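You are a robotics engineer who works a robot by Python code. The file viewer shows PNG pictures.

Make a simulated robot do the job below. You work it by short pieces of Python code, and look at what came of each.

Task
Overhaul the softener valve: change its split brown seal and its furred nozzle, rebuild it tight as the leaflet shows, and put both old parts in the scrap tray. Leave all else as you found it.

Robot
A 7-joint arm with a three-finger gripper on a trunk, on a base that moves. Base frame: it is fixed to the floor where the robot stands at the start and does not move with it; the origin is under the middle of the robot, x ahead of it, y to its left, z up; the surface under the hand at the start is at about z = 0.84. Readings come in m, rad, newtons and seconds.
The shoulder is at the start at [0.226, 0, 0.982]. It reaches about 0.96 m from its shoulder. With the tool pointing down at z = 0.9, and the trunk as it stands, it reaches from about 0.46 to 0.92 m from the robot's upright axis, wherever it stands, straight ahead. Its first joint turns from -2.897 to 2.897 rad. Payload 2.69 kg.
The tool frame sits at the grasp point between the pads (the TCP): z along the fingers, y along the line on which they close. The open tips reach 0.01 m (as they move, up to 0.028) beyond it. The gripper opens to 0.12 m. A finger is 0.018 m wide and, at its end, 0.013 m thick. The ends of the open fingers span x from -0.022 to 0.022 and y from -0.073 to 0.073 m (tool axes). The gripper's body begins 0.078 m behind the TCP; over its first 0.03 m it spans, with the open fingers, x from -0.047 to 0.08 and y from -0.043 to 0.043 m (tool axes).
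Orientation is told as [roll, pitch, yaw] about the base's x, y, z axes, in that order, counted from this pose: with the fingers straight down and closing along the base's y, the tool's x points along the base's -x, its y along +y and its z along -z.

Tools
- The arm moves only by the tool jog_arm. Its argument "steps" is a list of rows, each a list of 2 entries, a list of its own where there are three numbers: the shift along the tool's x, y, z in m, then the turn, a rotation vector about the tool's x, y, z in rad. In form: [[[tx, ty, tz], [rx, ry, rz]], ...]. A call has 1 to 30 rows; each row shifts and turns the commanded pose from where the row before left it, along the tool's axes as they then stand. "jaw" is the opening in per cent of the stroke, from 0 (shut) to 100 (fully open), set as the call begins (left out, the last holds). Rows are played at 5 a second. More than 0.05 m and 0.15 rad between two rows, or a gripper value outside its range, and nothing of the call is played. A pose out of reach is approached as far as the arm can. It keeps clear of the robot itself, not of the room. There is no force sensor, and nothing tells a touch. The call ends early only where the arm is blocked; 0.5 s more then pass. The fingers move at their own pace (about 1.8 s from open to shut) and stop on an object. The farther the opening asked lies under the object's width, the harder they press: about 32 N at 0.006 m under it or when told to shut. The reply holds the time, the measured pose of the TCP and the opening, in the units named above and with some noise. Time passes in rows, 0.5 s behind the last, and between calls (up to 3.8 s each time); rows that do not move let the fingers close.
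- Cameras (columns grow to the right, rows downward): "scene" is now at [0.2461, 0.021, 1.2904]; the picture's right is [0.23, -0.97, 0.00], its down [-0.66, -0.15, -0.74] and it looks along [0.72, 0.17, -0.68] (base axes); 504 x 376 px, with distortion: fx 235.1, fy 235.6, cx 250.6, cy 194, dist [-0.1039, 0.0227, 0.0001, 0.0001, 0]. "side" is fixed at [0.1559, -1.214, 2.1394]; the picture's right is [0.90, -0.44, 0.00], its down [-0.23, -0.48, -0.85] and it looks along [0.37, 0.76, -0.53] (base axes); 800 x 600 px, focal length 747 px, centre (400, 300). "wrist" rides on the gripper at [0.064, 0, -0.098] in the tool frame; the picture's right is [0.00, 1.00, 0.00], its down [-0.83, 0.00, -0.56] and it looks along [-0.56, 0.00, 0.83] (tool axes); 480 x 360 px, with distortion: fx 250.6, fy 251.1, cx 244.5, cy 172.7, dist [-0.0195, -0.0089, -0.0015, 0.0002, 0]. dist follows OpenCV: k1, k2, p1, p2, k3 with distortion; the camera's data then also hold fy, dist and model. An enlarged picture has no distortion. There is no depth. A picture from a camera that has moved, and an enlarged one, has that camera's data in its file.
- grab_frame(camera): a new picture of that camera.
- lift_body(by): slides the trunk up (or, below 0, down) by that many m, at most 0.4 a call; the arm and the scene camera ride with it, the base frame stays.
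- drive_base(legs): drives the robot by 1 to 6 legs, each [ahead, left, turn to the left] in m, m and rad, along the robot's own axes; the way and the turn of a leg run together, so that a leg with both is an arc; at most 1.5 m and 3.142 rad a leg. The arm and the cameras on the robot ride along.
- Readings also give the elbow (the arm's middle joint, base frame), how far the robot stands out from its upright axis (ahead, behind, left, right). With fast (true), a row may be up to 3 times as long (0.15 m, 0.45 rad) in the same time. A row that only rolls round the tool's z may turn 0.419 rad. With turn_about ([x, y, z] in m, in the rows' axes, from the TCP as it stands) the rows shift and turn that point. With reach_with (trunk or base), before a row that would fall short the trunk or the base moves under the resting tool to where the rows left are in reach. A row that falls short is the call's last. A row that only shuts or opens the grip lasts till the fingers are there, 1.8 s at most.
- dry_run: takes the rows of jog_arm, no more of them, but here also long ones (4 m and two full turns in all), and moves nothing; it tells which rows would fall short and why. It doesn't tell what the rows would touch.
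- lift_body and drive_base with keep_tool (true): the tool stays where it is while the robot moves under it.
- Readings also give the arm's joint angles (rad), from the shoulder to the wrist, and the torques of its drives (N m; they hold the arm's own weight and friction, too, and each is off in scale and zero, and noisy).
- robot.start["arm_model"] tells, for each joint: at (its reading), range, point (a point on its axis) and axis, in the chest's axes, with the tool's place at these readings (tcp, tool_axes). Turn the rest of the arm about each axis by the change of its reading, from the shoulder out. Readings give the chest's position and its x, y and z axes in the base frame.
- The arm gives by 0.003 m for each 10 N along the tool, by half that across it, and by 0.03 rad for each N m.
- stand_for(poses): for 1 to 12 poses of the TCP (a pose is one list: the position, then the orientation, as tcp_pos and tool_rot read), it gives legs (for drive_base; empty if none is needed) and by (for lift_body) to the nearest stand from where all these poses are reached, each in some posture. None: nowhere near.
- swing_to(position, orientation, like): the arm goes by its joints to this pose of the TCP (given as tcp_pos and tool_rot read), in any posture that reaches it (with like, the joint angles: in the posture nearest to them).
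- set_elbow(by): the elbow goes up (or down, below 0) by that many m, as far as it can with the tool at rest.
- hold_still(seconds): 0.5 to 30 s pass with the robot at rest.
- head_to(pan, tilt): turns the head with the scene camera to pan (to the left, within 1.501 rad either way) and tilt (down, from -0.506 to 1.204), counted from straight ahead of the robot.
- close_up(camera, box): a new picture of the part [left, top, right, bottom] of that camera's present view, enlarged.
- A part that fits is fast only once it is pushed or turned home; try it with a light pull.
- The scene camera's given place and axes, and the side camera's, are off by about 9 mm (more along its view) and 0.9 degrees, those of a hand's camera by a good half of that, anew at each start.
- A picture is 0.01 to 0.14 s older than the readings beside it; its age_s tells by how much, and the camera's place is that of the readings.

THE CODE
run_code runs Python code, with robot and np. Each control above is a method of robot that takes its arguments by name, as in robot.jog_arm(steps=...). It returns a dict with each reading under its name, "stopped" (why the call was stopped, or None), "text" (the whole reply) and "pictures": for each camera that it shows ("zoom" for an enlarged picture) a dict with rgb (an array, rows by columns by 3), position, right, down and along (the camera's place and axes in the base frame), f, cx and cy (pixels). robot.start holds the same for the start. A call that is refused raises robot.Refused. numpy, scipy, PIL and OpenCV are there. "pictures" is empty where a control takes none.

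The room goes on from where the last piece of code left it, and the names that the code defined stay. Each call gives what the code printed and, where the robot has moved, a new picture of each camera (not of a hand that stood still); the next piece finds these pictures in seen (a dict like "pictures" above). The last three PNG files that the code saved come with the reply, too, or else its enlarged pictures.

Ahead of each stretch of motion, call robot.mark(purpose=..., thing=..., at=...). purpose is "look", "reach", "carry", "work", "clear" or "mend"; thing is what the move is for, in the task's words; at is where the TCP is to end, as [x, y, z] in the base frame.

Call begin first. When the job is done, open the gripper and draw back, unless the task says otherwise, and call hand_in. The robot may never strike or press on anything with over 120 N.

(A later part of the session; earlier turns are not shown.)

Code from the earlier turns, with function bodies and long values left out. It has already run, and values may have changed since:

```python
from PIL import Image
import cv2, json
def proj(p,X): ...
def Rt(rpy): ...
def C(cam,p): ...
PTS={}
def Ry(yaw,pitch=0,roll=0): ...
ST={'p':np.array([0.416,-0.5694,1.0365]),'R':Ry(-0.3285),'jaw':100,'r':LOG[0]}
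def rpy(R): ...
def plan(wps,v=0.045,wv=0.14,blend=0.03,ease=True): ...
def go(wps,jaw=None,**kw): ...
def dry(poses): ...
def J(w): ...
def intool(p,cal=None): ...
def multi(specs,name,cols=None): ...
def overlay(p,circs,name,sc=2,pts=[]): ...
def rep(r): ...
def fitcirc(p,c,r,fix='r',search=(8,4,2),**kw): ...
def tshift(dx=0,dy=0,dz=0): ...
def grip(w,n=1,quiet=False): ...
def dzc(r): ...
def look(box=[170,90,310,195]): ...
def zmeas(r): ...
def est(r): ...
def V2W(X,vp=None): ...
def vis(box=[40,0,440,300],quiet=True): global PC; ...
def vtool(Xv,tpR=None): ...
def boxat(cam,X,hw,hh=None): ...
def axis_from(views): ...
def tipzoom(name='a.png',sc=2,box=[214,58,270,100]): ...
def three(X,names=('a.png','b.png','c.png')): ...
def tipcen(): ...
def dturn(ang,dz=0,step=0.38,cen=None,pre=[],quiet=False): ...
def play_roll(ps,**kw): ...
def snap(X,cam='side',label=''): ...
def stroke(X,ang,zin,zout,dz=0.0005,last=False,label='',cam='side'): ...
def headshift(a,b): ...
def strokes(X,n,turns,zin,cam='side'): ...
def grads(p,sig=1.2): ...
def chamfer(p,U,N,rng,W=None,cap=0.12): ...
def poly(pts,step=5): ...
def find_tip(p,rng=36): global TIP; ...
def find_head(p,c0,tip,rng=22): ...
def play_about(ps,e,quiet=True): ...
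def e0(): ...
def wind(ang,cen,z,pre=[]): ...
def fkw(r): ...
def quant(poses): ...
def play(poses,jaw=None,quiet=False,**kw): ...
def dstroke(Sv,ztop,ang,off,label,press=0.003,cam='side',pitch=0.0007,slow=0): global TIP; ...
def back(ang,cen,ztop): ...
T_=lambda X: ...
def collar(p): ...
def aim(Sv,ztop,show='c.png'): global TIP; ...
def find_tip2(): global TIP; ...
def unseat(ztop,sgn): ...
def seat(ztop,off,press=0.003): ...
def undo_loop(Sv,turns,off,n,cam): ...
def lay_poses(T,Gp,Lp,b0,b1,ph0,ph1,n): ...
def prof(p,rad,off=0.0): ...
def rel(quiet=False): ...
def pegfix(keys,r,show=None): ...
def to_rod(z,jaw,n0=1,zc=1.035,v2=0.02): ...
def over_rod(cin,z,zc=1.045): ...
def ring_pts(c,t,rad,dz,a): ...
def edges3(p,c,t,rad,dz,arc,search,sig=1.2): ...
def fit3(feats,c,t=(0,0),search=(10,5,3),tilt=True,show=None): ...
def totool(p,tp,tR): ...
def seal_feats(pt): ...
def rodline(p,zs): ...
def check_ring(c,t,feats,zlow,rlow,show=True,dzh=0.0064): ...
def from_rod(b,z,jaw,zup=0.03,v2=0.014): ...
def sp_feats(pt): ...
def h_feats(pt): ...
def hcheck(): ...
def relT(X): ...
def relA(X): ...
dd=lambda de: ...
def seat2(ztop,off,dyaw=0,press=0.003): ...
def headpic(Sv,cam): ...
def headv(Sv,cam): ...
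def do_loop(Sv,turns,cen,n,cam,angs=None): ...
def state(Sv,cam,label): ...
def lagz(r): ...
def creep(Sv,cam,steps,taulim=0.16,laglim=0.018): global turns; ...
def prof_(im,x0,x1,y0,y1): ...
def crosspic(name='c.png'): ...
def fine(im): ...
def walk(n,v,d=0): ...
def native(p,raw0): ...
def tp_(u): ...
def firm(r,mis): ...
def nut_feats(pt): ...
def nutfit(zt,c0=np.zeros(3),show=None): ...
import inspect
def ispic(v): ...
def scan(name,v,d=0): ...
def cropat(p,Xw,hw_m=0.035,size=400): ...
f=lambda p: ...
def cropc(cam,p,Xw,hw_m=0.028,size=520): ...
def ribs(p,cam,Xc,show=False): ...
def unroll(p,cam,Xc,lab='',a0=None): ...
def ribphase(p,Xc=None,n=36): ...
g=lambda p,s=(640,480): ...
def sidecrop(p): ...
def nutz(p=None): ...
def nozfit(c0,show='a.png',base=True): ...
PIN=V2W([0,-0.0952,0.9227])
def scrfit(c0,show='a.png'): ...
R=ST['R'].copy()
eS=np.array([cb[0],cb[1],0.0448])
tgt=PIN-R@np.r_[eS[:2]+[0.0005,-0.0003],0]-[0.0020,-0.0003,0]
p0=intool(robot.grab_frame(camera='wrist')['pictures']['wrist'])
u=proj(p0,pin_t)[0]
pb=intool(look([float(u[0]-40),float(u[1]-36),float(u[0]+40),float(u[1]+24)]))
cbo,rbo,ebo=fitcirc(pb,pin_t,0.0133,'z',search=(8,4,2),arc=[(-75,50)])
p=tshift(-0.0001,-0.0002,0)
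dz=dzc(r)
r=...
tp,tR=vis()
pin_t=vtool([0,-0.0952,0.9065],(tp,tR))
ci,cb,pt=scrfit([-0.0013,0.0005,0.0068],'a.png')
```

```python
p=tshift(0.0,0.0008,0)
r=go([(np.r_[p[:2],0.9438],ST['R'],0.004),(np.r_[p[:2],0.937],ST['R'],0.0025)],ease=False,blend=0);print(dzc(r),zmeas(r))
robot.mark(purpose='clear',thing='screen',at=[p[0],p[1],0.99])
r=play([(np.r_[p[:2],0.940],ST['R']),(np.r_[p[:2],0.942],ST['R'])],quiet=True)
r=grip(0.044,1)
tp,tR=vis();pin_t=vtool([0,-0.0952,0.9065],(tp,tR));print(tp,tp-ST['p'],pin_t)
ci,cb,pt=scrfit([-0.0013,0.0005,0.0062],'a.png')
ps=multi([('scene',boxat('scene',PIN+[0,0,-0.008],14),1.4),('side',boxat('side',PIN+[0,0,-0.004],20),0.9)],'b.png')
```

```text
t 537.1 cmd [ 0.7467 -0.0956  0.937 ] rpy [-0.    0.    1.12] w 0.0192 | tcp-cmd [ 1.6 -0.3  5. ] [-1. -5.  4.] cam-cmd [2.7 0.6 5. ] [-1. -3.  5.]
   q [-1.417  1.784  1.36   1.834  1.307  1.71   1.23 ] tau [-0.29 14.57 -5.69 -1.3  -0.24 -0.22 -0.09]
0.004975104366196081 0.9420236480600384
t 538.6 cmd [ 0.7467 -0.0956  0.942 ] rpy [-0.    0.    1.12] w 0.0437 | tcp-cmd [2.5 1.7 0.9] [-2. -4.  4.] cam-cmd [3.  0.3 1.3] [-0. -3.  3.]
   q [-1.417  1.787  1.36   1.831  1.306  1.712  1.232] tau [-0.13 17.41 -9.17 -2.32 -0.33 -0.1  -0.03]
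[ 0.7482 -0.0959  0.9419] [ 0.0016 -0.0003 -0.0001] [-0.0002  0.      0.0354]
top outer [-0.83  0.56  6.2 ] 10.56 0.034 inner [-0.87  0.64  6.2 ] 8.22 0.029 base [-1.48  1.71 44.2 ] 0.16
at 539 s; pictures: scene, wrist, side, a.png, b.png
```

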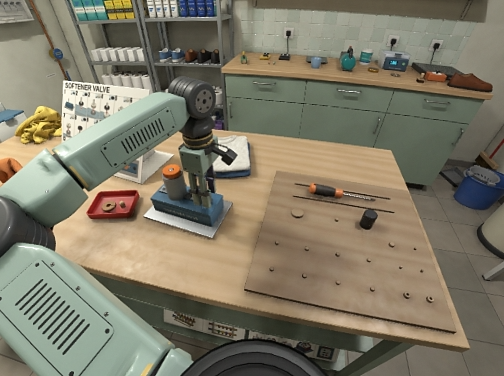

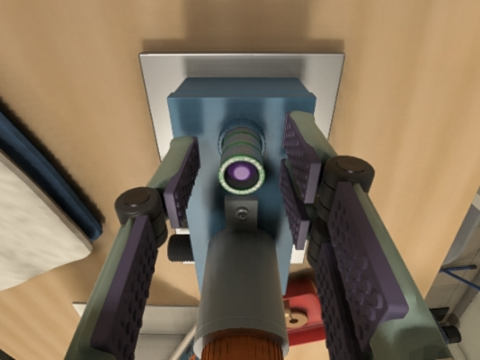

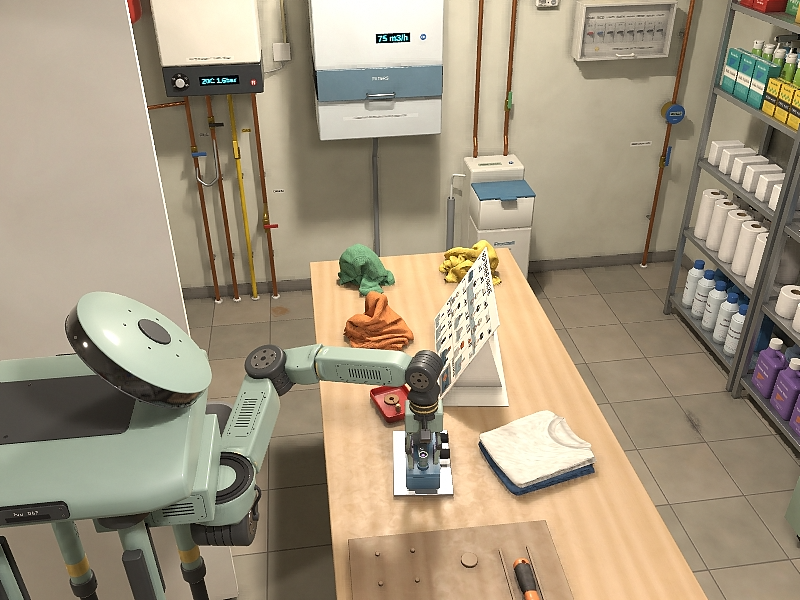

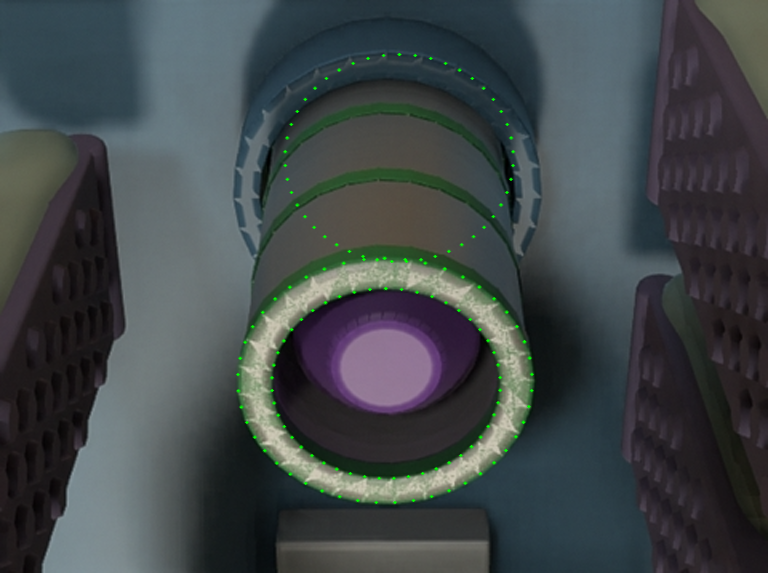

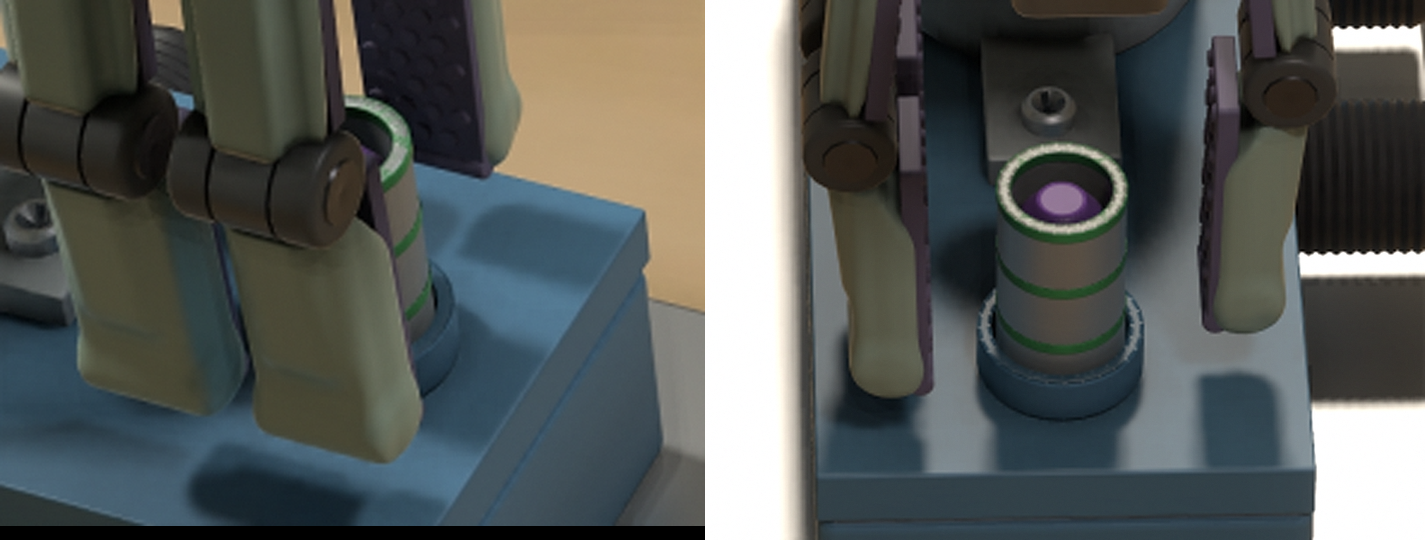

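```python
R0=ST['R'].copy();C0=PTS['med'];p=ST['p'].copy();R=Ry(3.0)
robot.mark(purpose='reach',thing='black cap',at=[C0[0],C0[1],0.8942])
ps=plan([(np.r_[p[:2],0.982],R0,0.02),(np.r_[C0[0]+0.008,C0[1]+0.04,0.972],Ry(2.8)),(np.r_[C0[0]-0.001,C0[1],0.937],R,0.025)],blend=0.012);print(len(ps));dry(ps)
r=play(ps,jaw=J(0.048))
pe,Re=est(r);c=Re.T@(np.r_[C0[:2],0.8932]-pe);print(c)
def capfit(c0,show='a.png',box=None):
    p0=intool(robot.grab_frame(camera='wrist')['pictures']['wrist']);u=proj(p0,np.array(c0)+[0,0,0.016])[0]
    pt=intool(look([float(u[0]-80),float(u[1]-60),float(u[0]+80),float(u[1]+60)]))
    ct,rt,et=fitcirc(pt,np.array(c0),0.0155,'z',search=(12,6,3,2),arc=[(120,240)])
    cb,rb,eb=fitcirc(pt,ct+[0,0,0.046],0.0163,'zr',search=(12,6,3),arc=[(-60,60)])
    print('top',np.round(ct*1000,2),round(rt*1000,2),et,'base',np.round(cb*1000,2),eb)
    if show:
        q=dict(pt);q['rgb']=(255*(pt['rgb']/255.)**0.6).astype('u1');overlay(q,[(cb,0.0163),(ct,rt)],show,1.6)
    return ct,cb,pt
ct,cb,pt=capfit(c)
multi([('scene',boxat('scene',PIN,16),1.4),('side',boxat('side',PIN,20),0.9)],'b.png');
```

```text
26
every row is in reach
t 544.3 cmd [ 0.6663 -0.5182  0.937 ] rpy [0. 0. 3.] w 0.0477 | tcp-cmd [2.8 0.4 0.8] [   3.    3. 1123.] cam-cmd [3.6 1.  0.9] [1. 4. 3.]
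   q [-0.436  1.92   1.538  1.623  1.218  1.585 -2.506] tau [-0.31 18.55 -8.84 -2.62 -0.21 -0.23 -0.06]
[-0.0008 -0.0021  0.0447]
top [-0.39 -0.74 44.65] 16.8 0.044 base [-0.47 -0.63 90.65] 0.105
at 544 s; pictures: scene, wrist, side, a.png, b.png
```

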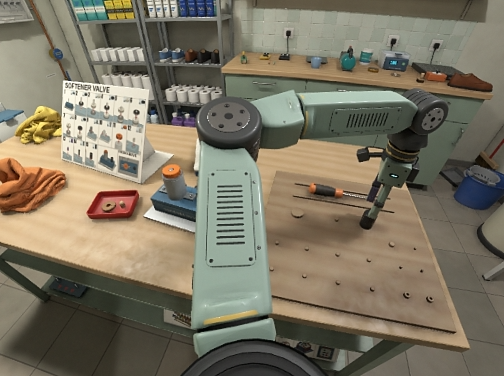

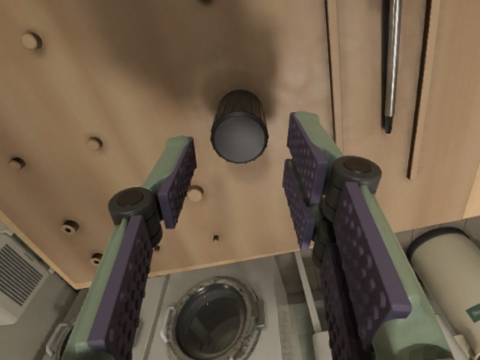

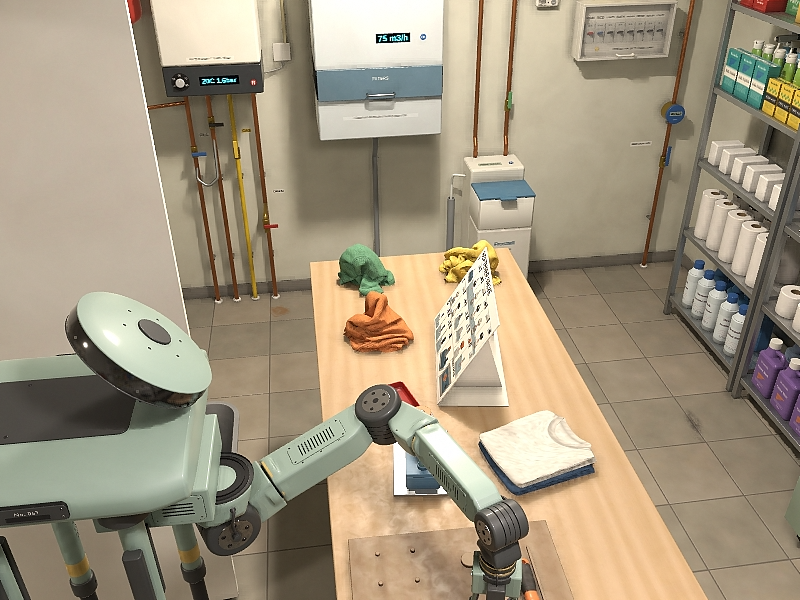

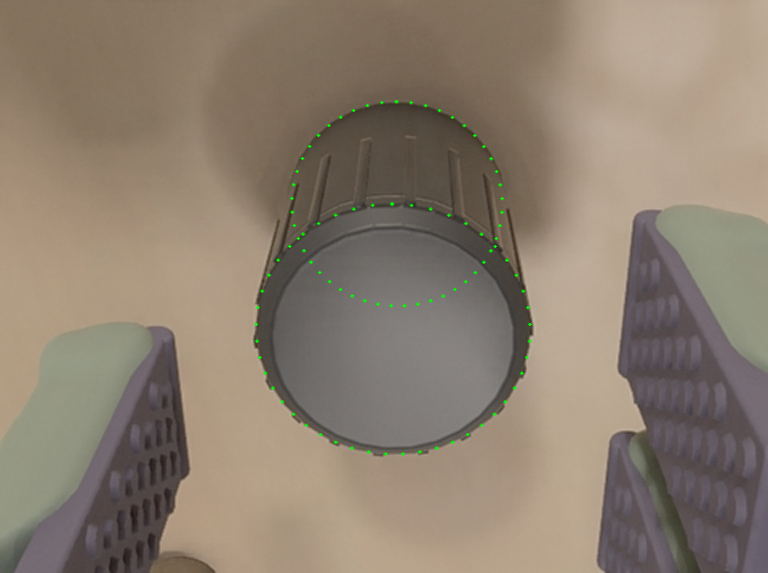

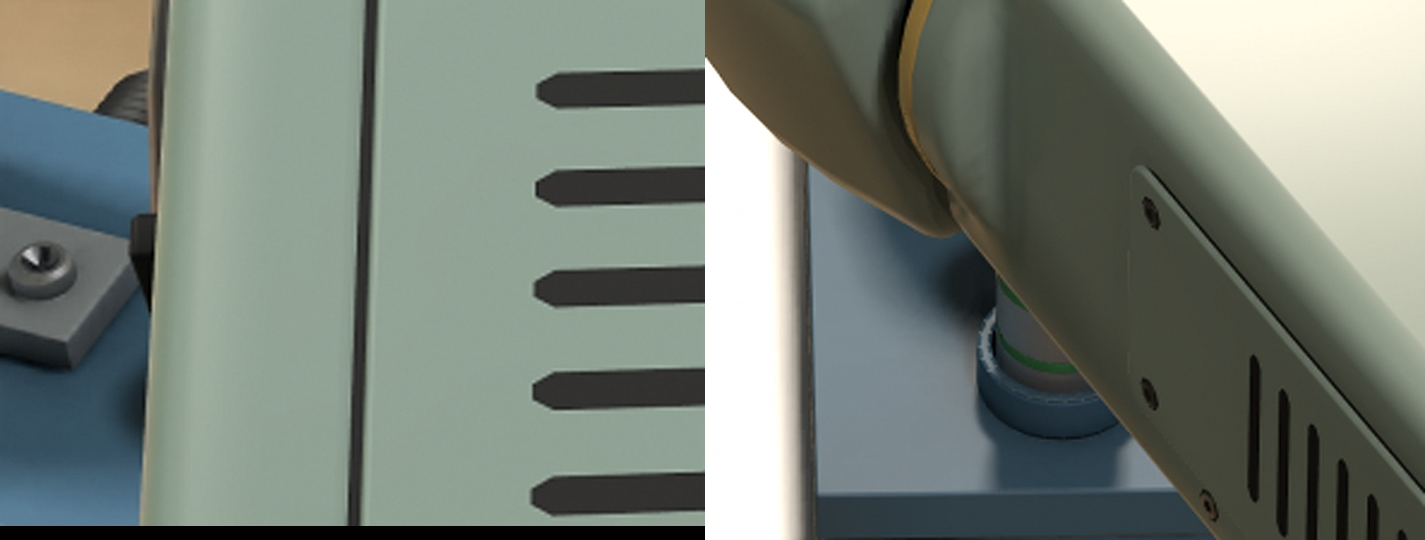

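```python
import types
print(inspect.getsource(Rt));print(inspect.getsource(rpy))
R0=np.diag([-1.,1,-1])
def names(code):
    s=set(code.co_names)
    for k in code.co_consts:
        if isinstance(k,types.CodeType): s|=names(k)
    return s
mine=['R0','C0','S0','N0','X0','X1','X2','X','F','T','U','g','f','e','d','d0','d1','d2','d3','d4','d5','a0','a1','b0','b1','u','c','p','R','pb','pz','pw','p0','PIN','before','after','rows','row','found','scan','ribs','unroll','ct','cb','ci','cs','cp','zt','zb','zg','tgt','dz']
for k,v in list(globals().items()):
    if isinstance(v,types.FunctionType) and v.__globals__ is globals():
        h=[n for n in mine if n in names(v.__code__)]
        if h and h!=['T']: print(k,h)
rep(ST['r'])
```

```text
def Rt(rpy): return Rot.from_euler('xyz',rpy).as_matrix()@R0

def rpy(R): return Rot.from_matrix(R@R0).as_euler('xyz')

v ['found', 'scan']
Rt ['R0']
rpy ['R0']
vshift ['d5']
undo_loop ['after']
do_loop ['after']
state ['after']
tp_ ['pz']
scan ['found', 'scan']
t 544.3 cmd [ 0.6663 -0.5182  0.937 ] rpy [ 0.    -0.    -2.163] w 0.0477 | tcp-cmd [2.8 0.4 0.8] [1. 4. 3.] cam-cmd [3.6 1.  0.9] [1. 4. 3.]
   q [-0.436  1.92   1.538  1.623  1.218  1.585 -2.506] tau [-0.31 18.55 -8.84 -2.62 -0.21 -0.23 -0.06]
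at 544 s; pictures: none, as the robot has not moved
```

```python
p=tshift(0.0005,-0.0013,0)
r=go([(np.r_[p[:2],0.924],ST['R'],0.012),(np.r_[p[:2],0.8935],ST['R'],0.013)],jaw=J(0.044))
pe,Re=est(r);print(pe);ct,cb,pt=capfit([-0.001,0.0006,pe[2]-0.8932+0.002])
```

```text
t 545.8 cmd [ 0.6655 -0.5171  0.8935] rpy [ 0.    -0.    -2.163] w 0.0434 | tcp-cmd [2.3 1.2 2.3] [1. 4. 3.] cam-cmd [ 4.6 -0.8  2.4] [-1.  4.  4.]
   q [-0.442  1.873  1.593  1.669  1.271  1.52  -2.525] tau [-0.17 18.73 -8.51 -2.68 -0.19 -0.24 -0.04]
[ 0.6689 -0.5169  0.8958]
top [-4.29  3.28  4.64] 12.96 0.119 base [-2.71  0.24 50.64] 0.139
at 546 s; pictures: scene, wrist, side, a.png
```

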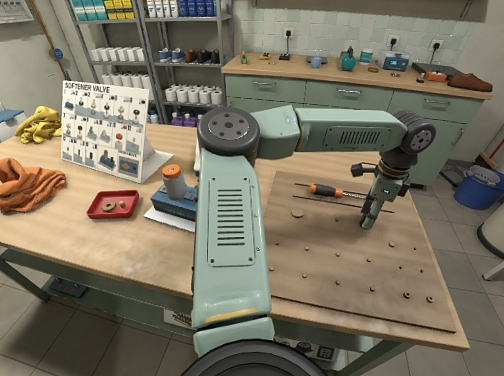

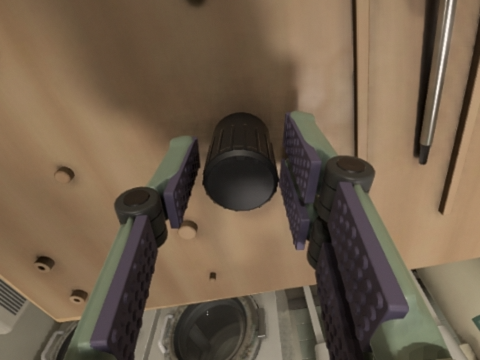

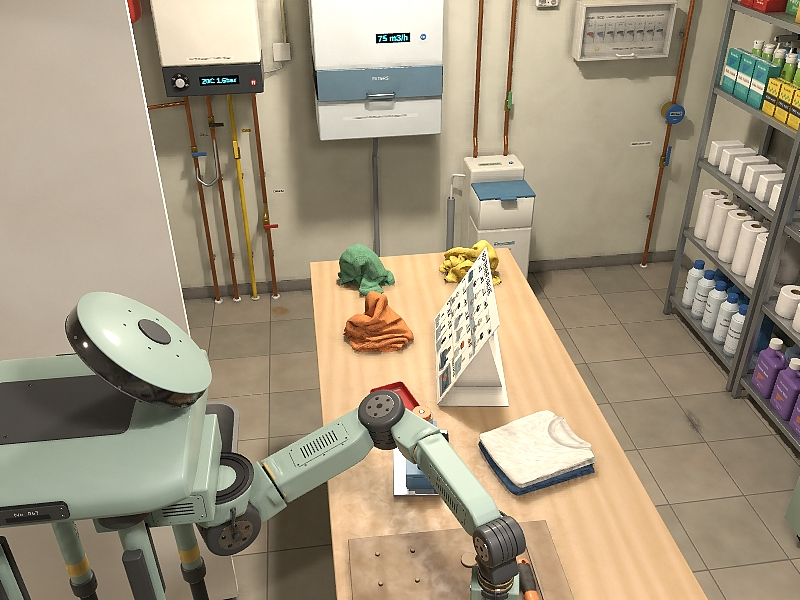

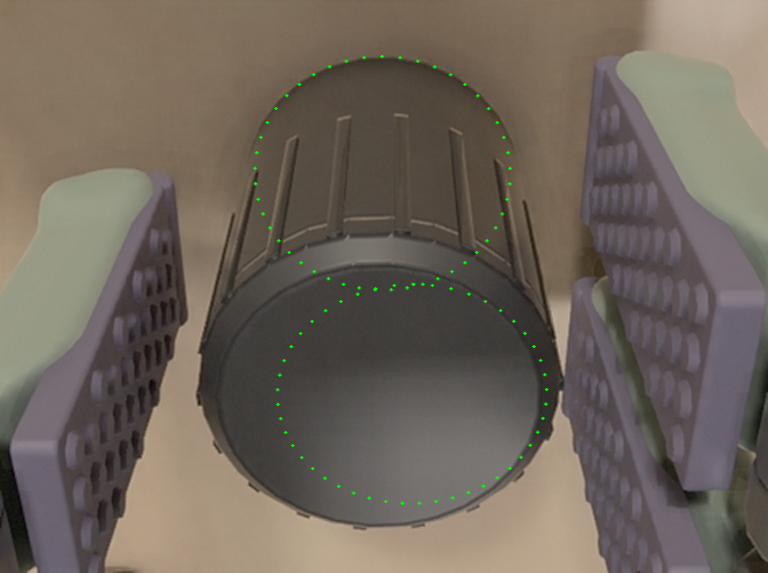

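```python
def capfit(c0,show='a.png'):
    p0=intool(robot.grab_frame(camera='wrist')['pictures']['wrist']);u=proj(p0,np.array(c0)+[0,0,0.016])[0]
    pt=intool(look([float(u[0]-80),float(u[1]-60),float(u[0]+80),float(u[1]+60)]))
    ct,rt,et=fitcirc(pt,np.array(c0)+[0,0,0.001],0.0164,'zr',search=(22,10,5,3),arc=[(125,235)])
    cb,rb,eb=fitcirc(pt,np.r_[ct[:2],c0[2]+0.046],0.0165,'zr',search=(14,6,3),arc=[(-70,70)])
    print('top',np.round(ct*1000,2),round(rt*1000,2),et,'base',np.round(cb*1000,2),eb)
    if show:
        q=dict(pt);q['rgb']=(255*(pt['rgb']/255.)**0.6).astype('u1');overlay(q,[(cb,0.0165),(ct,rt)],show,1.6)
    return ct,cb,pt
ct,cb,pt=capfit([-0.0015,0.0002,0.0026],None)
p=tshift(-0.0005,-0.0003,0);p[2]=0.8925;R=ST['R'].copy()
r=play([(p,R)]*2,jaw=J(0.024));zg=zmeas(r);CZ=zg-0.8932;print(CZ)
ct,cb,pt=capfit([-0.0012,0.0006,CZ],'b.png')
eC=cb.copy();R5=Ry(5.05)
tgt=PIN-R5@np.r_[eC[:2]+[0.0004,-0.0003],0]-[0.0018,-0.0003,0];tgt[2]=0.9975
robot.mark(purpose='carry',thing='black cap',at=[tgt[0],tgt[1],0.952])
ps=plan([(np.r_[p[:2],0.915],R,0.012),(np.r_[p[0]+0.005,p[1]+0.03,0.975],Ry(4.25),0.04),(np.r_[tgt[0]-0.006,tgt[1]-0.03,1.006],Ry(4.98)),(tgt,R5,0.02)],blend=0.02);print(len(ps));dry(ps)
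```

```text
top [-3.21  0.23  3.6 ] 16.4 0.103 base [-2.23  0.24 48.6 ] 0.108
t 546.3 cmd [ 0.665  -0.5174  0.8925] rpy [ 0.    -0.    -2.163] w 0.0324 | tcp-cmd [3.9 0.9 2.1] [0. 2. 3.] cam-cmd [4.  0.2 2.9] [1. 4. 3.]
   q [-0.442  1.873  1.595  1.672  1.271  1.518 -2.529] tau [-0.48 19.41 -8.88 -2.65 -0.35 -0.08  0.03]
0.001793952413243427
top [-2.95  0.2   2.79] 16.4 0.071 base [-1.77 -0.29 47.79] 0.122
15
every row is in reach
at 546 s; pictures: scene, wrist, side, b.png
```

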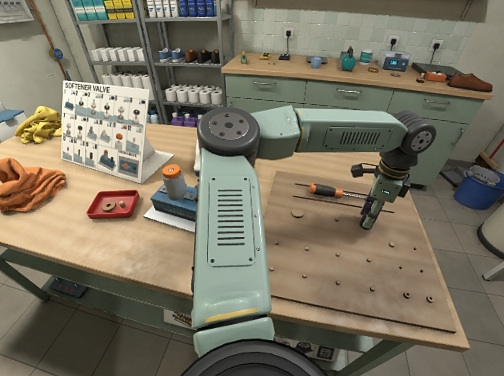

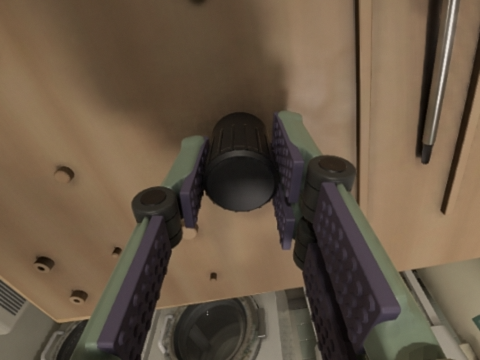

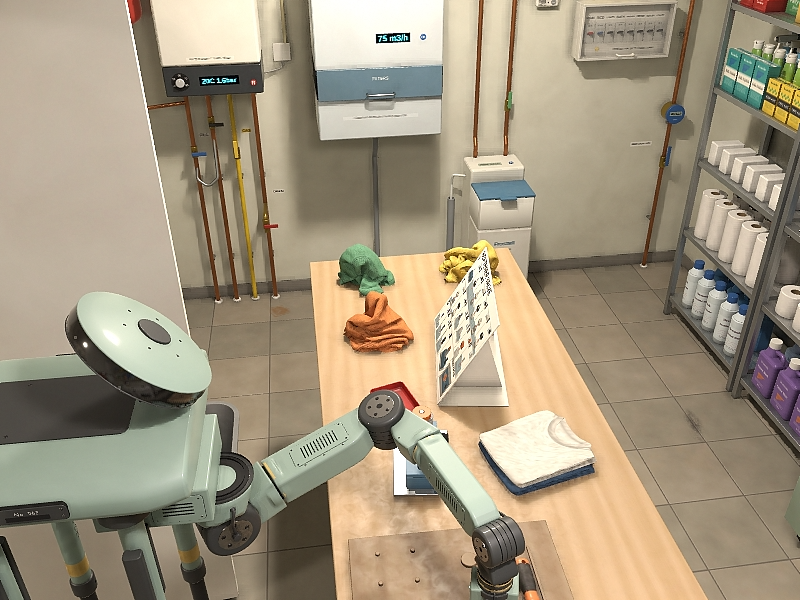

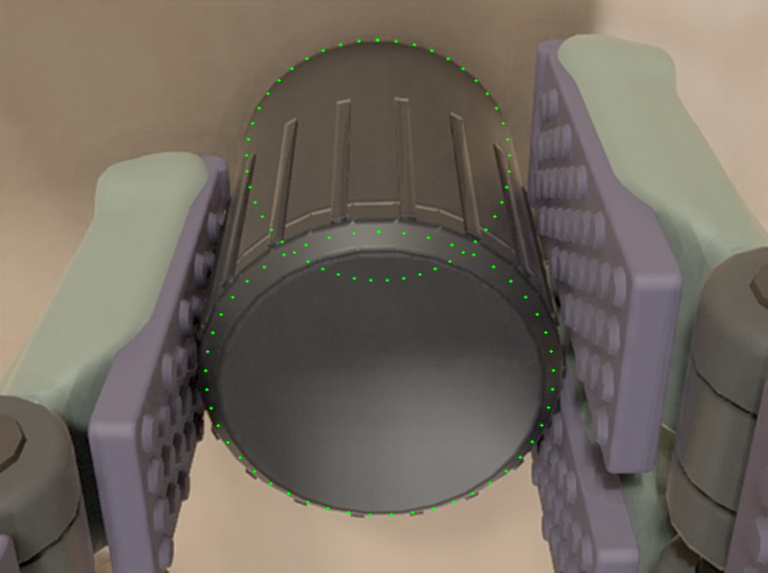

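```python
r=play(ps)
def capfit(c0,show='a.png',extra=[]):
    p0=intool(robot.grab_frame(camera='wrist')['pictures']['wrist']);u=proj(p0,np.array(c0)+[0,0,0.020])[0]
    pt=intool(look([float(u[0]-88),float(u[1]-66),float(u[0]+88),float(u[1]+66)]))
    ct,rt,et=fitcirc(pt,np.array(c0)+[0,0,0.002],0.017,'zr',search=(14,8,4,3),arc=[(125,235),(-40,40)])
    cb,rb,eb=fitcirc(pt,np.r_[ct[:2],c0[2]+0.046],0.017,'zr',search=(12,6,3),arc=[(-70,70)])
    print('top',np.round(ct*1000,2),round(rt*1000,2),et,'base',np.round(cb*1000,2),eb)
    if show:
        q=dict(pt);q['rgb']=(255*(pt['rgb']/255.)**0.6).astype('u1');overlay(q,[(cb,0.017),(ct,rt)]+extra,show,1.6)
    return ct,cb,pt
tp,tR=vis();pin_t=vtool([0,-0.0952,0.9065],(tp,tR));print(tp,tp-ST['p'],np.round(rpy(tR),4),pin_t)
ct,cb,pt=capfit([-0.0022,0.0002,CZ],'a.png',[(pin_t,0.0135)])
p0=intool(robot.grab_frame(camera='wrist')['pictures']['wrist']);u=proj(p0,pin_t)[0]
pb=intool(look([float(u[0]-40),float(u[1]-36),float(u[0]+40),float(u[1]+24)]))
cbo,rbo,ebo=fitcirc(pb,pin_t,0.0135,'zr',search=(8,4,2),arc=[(-75,75)]);print('boss',cbo,rbo,ebo)
overlay(pb,[(cbo,rbo),(cb,0.017)],'c.png',1.6)
multi([('scene',boxat('scene',PIN+[0,0,0.012],21),1.4),('side',boxat('side',PIN+[0,0,0.012],30),0.9)],'b.png');
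```

```text
t 549.8 cmd [ 0.7467 -0.0939  0.9975] rpy [-0.    -0.    -1.233] w 0.0324 | tcp-cmd [1.5 0.8 1.7] [-1. -0.  9.] cam-cmd [0.1 0.  1. ] [-2. -2.  8.]
   q [-1.433  1.955  1.353  1.759  1.148  1.696 -2.641] tau [ 0.07 17.21 -8.37 -3.45 -0.2  -0.11 -0.06]
[ 0.7474 -0.0945  0.9975] [ 0.0007 -0.0006 -0.    ] [ 0.001 -0.003 -1.225] [-0.0013  0.0004  0.0911]
top [-3.21  0.16  3.79] 17.0 0.11 base [-2.43 -0.19 47.79] 0.054
boss [-0.0016  0.0004  0.0911] 0.0135 0.035
at 550 s; pictures: scene, wrist, side, a.png, c.png, b.png
```

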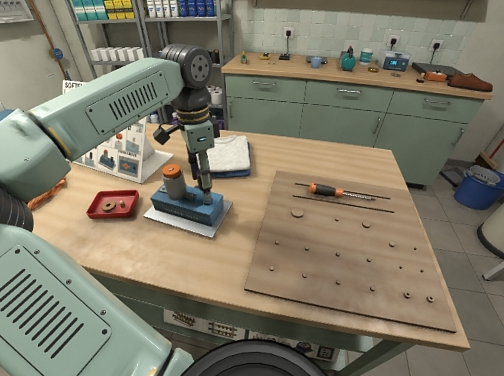

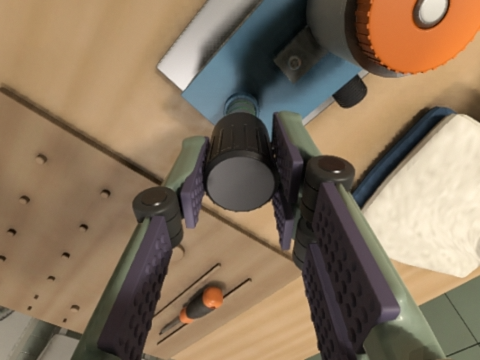

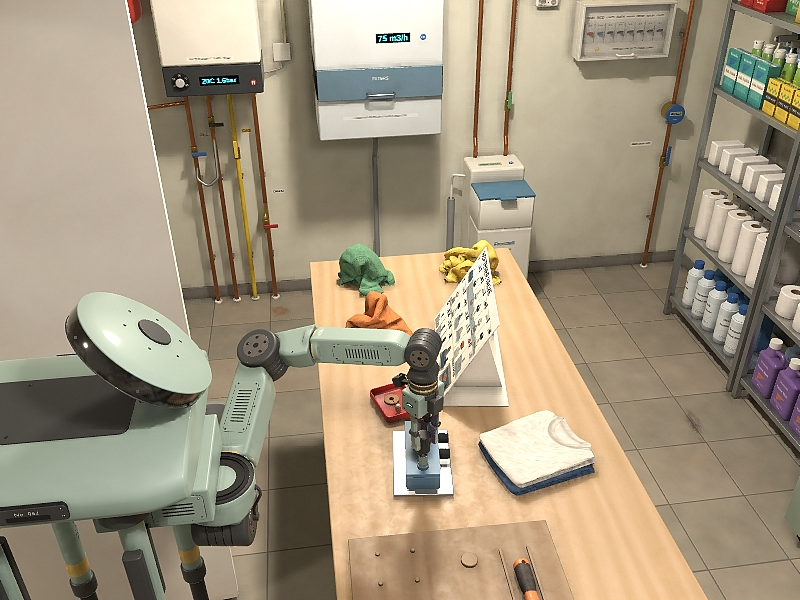

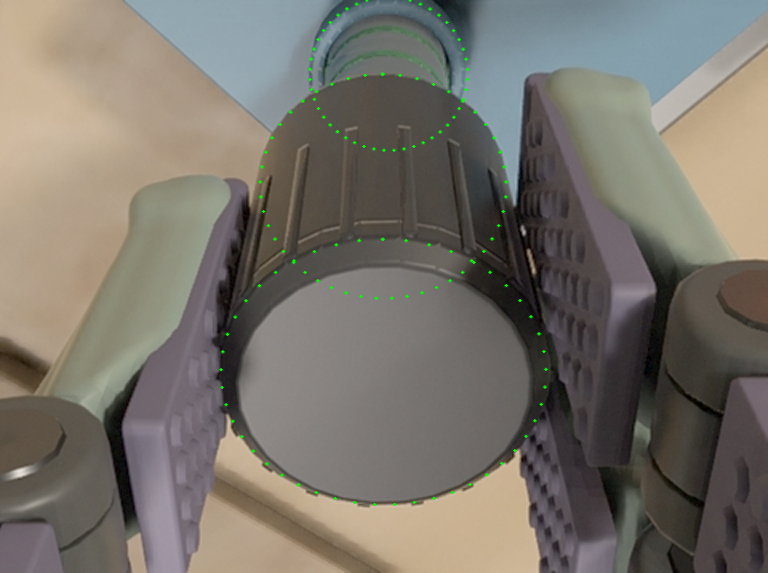

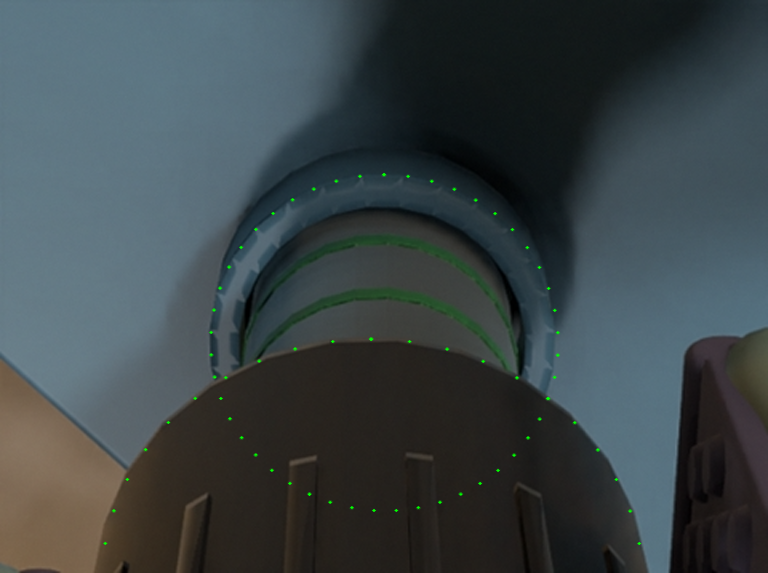

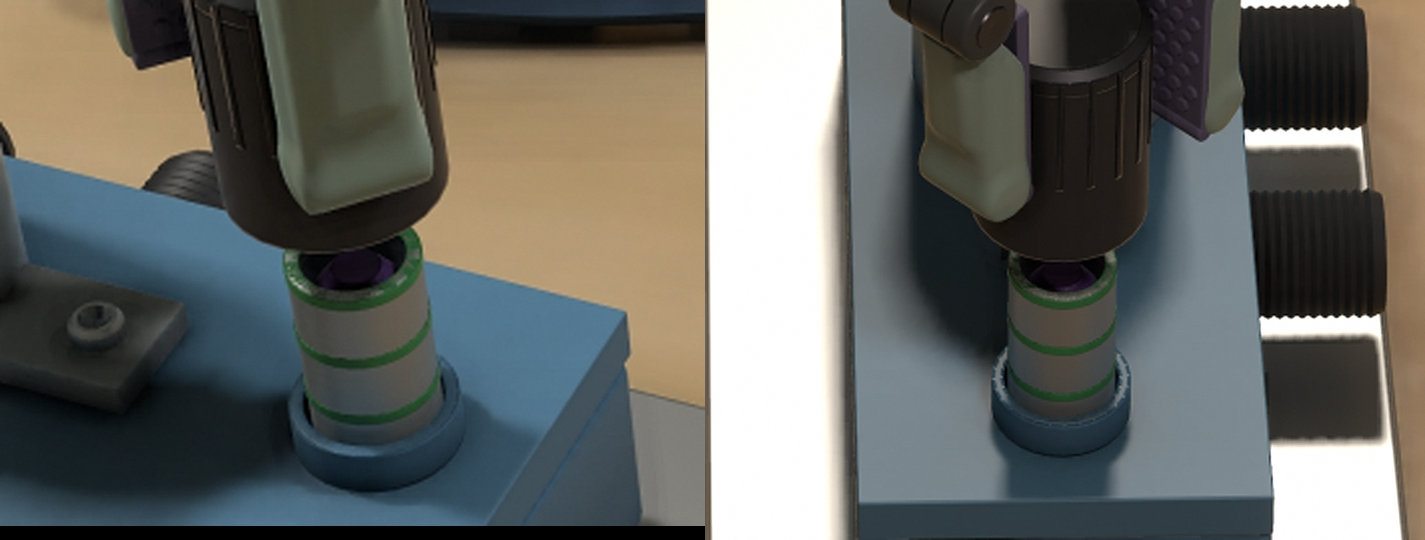

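```python
p=tshift(0.0006,0.00055,0)
r=go([(np.r_[p[:2],0.985],ST['R'],0.008),(np.r_[p[:2],0.956],ST['R'],0.007)],ease=False);print(dzc(r))
tp,tR=vis();pin_t=vtool([0,-0.0952,0.9065],(tp,tR));print(tp,tp-ST['p'],np.round(rpy(tR),4),pin_t)
ct,cb,pt=capfit([-0.0028,0.0001,CZ],'a.png',[(pin_t,0.0135)])
bS=boxat('scene',PIN+[0,0,-0.014],14);bD=boxat('side',PIN+[0,0,-0.014],20)
def capcheck(zb,show='b.png'):
    pS=robot.close_up(camera='scene',box=bS)['pictures']['zoom'];pD=robot.close_up(camera='side',box=bD)['pictures']['zoom'];ims=[]
    for cam,p_ in(('scene',pS),('side',pD)):
        q=C(cam,p_);c=V2W([0,-0.0952,0.8985]);a0=np.degrees(np.arctan2(q['position'][1]-c[1],q['position'][0]-c[0]))
        c1,_,e1=fitcirc(q,c,0.0135,'zr',search=(8,4,2),arc=[(a0-70,a0+70)])
        c2,_,e2=fitcirc(q,np.r_[c1[:2],zb],0.017,'zr',search=(10,5,2),arc=[(a0-80,a0+80)])
        d=c2-c1;a=np.radians(a0);print(cam,'cap-boss across',round(1000*(d[:2]@[-np.sin(a),np.cos(a)]),2),'toward',round(1000*(d[:2]@[np.cos(a),np.sin(a)]),2),'az',round(a0),e1,e2)
        q=dict(q);q['rgb']=(255*(q['rgb']/255.)**0.7).astype('u1');ims.append(cv2.resize(overlay(q,[(c1,0.0135),(c2,0.017)],None,1.5),(720,540),interpolation=cv2.INTER_AREA))
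    if show: Image.fromarray(np.hstack(ims)).save(show)
capcheck(tp[2]-0.0472)
```

```text
t 551.4 cmd [ 0.7469 -0.0932  0.956 ] rpy [-0.    -0.    -1.233] w 0.0324 | tcp-cmd [ 2.1 -0.6  0.6] [-0.  1.  8.] cam-cmd [1.2 0.2 1.7] [-4. -3.  7.]
   q [-1.438  1.909  1.414  1.813  1.203  1.632 -2.66 ] tau [-0.61 16.59 -8.76 -3.06 -0.23 -0.14 -0.04]
0.0011063981649377386
[ 0.7484 -0.0952  0.9567] [ 0.0014 -0.002   0.0006] [ 0.001  -0.0056 -1.2252] [-0.0003 -0.0002  0.0502]
top [-3.24  0.12  3.79] 17.0 0.089 base [-2.5  -0.48 47.79] 0.125
scene cap-boss across 0.41 toward -2.46 az -172 0.044 0.08
side cap-boss across 0.5 toward -1.67 az -118 0.041 0.088
at 551 s; pictures: scene, wrist, side, a.png, b.png
```

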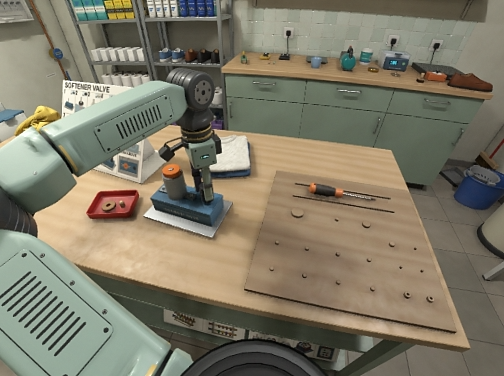

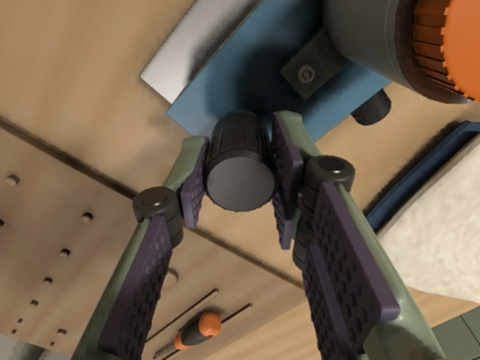

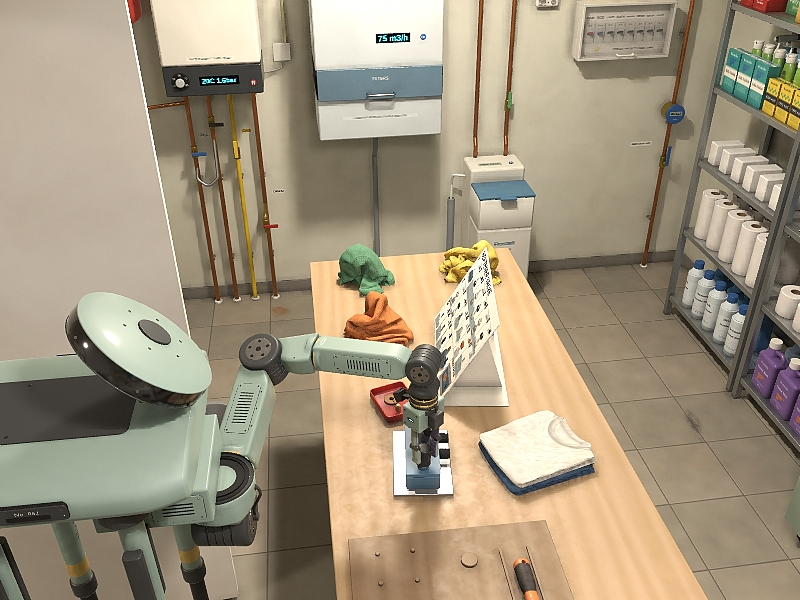

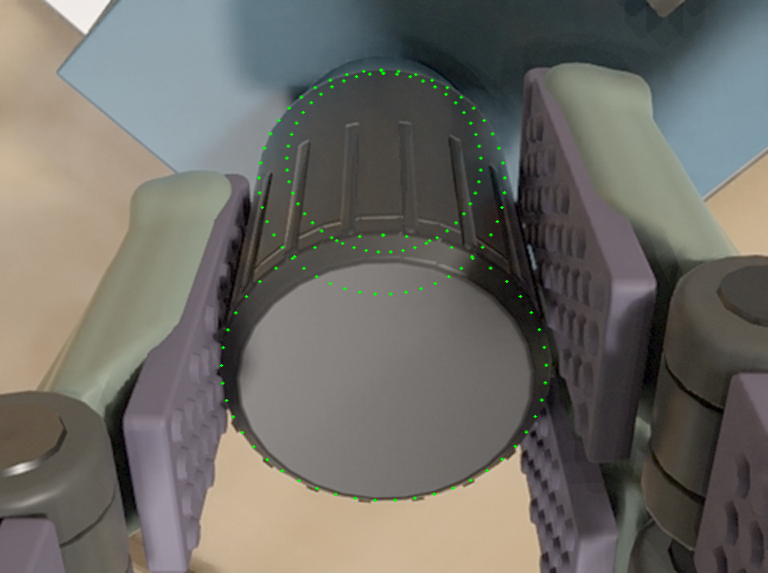

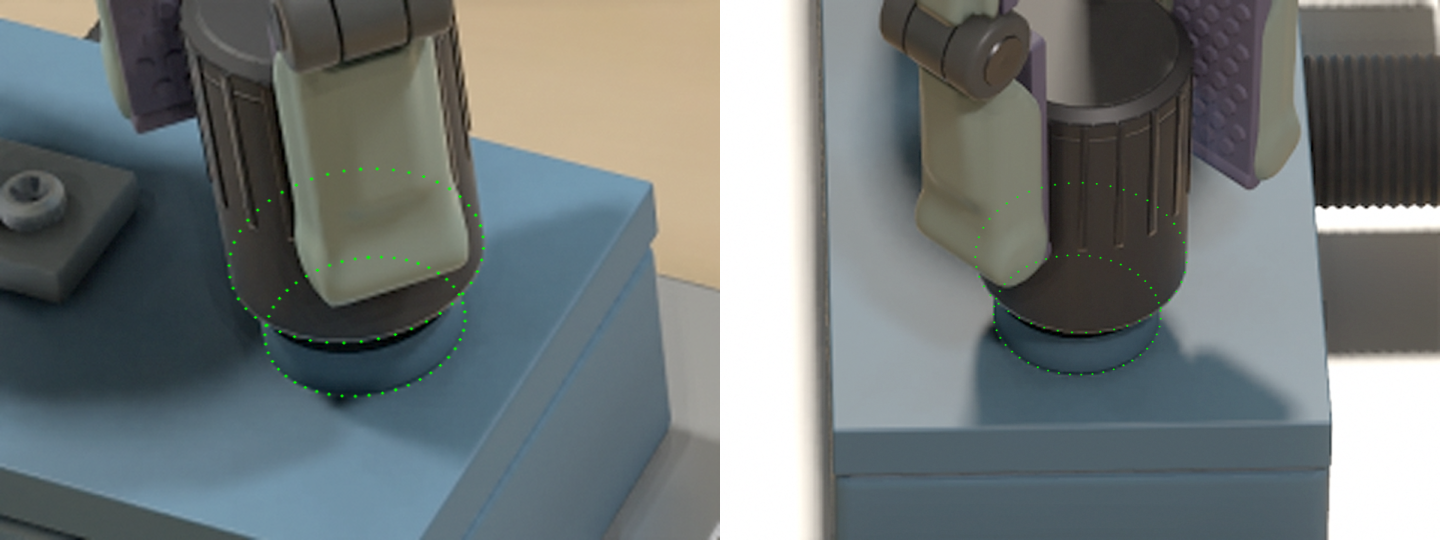

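```python
zb_=tp[2]-0.8985
p0=intool(robot.grab_frame(camera='wrist')['pictures']['wrist']);u=proj(p0,np.array([0.008,0,zb_]))[0]
pb=intool(look([float(u[0]-40),float(u[1]-25),float(u[0]+40),float(u[1]+35)]))
cbo,rbo,ebo=fitcirc(pb,np.array([-0.0015,0,zb_]),0.0135,'zr',search=(16,6,3),arc=[(-40,40)]);print('boss foot',cbo,ebo)
cb2,_,e2=fitcirc(pb,np.array([-0.002,0,0.0465]),0.017,'zr',search=(12,6,3),arc=[(-60,60)]);print('cap foot',cb2,e2)
q=dict(pb);q['rgb']=(255*(pb['rgb']/255.)**0.55).astype('u1');overlay(q,[(cbo,rbo),(cb2,0.017)],'a.png',1.6);
print(vis(quiet=False))
```

```text
boss foot [-0.0024  0.0009  0.0582] 0.099
cap foot [-0.002  -0.      0.0465] 0.096
vis [ 0.2 -2.2 -1.  -1.   0.5  0.6] 53 0.22
(array([ 0.7484, -0.0952,  0.9567]), array([[-0.3387,  0.941 ,  0.0028],
       [ 0.9408,  0.3387, -0.0049],
       [-0.0056,  0.0011, -1.0001]]))
at 551 s; pictures: a.png
```

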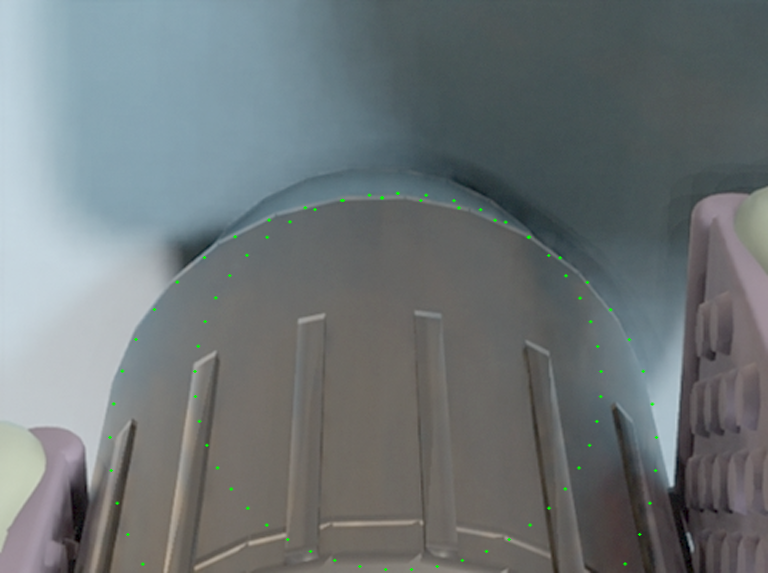

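```python
p=tshift(0.0007,0,0)
r=go([(np.r_[p[:2],0.9545],ST['R'],0.0015),(np.r_[p[:2],0.9485],ST['R'],0.0015)],ease=False,blend=0);print(dzc(r),zmeas(r))
tp,tR=vis();pin_t=vtool([0,-0.0952,0.9065],(tp,tR));print(tp,tp-ST['p'],np.round(rpy(tR),4),pin_t)
ct,cb,pt=capfit([-0.0028,0.0001,CZ],'a.png',[(pin_t,0.0135)])
capcheck(zmeas(r)-0.0465)
```

```text
t 553.1 cmd [ 0.7467 -0.0925  0.9485] rpy [-0.    -0.    -1.233] w 0.0324 | tcp-cmd [ 1.8 -1.9  1.5] [-2. -5.  8.] cam-cmd [ 1.2 -1.1  2.4] [-4. -2.  7.]
   q [-1.442  1.902  1.422  1.824  1.213  1.62  -2.662] tau [-1.75 16.97 -7.64 -3.87  0.3   0.18 -0.02]
0.0019281060349864987 0.9504765595207689
[ 0.748  -0.0946  0.9503] [ 0.0012 -0.0021  0.0018] [ 0.0001 -0.0043 -1.2254] [-0.001   0.      0.0438]
top [-3.3   0.05  3.79] 17.0 0.067 base [-2.14 -0.05 47.79] 0.096
scene cap-boss across -1.14 toward -1.39 az -172 0.175 0.082
side cap-boss across -0.14 toward -0.27 az -118 0.106 0.062
at 553 s; pictures: scene, wrist, side, a.png, b.png
```

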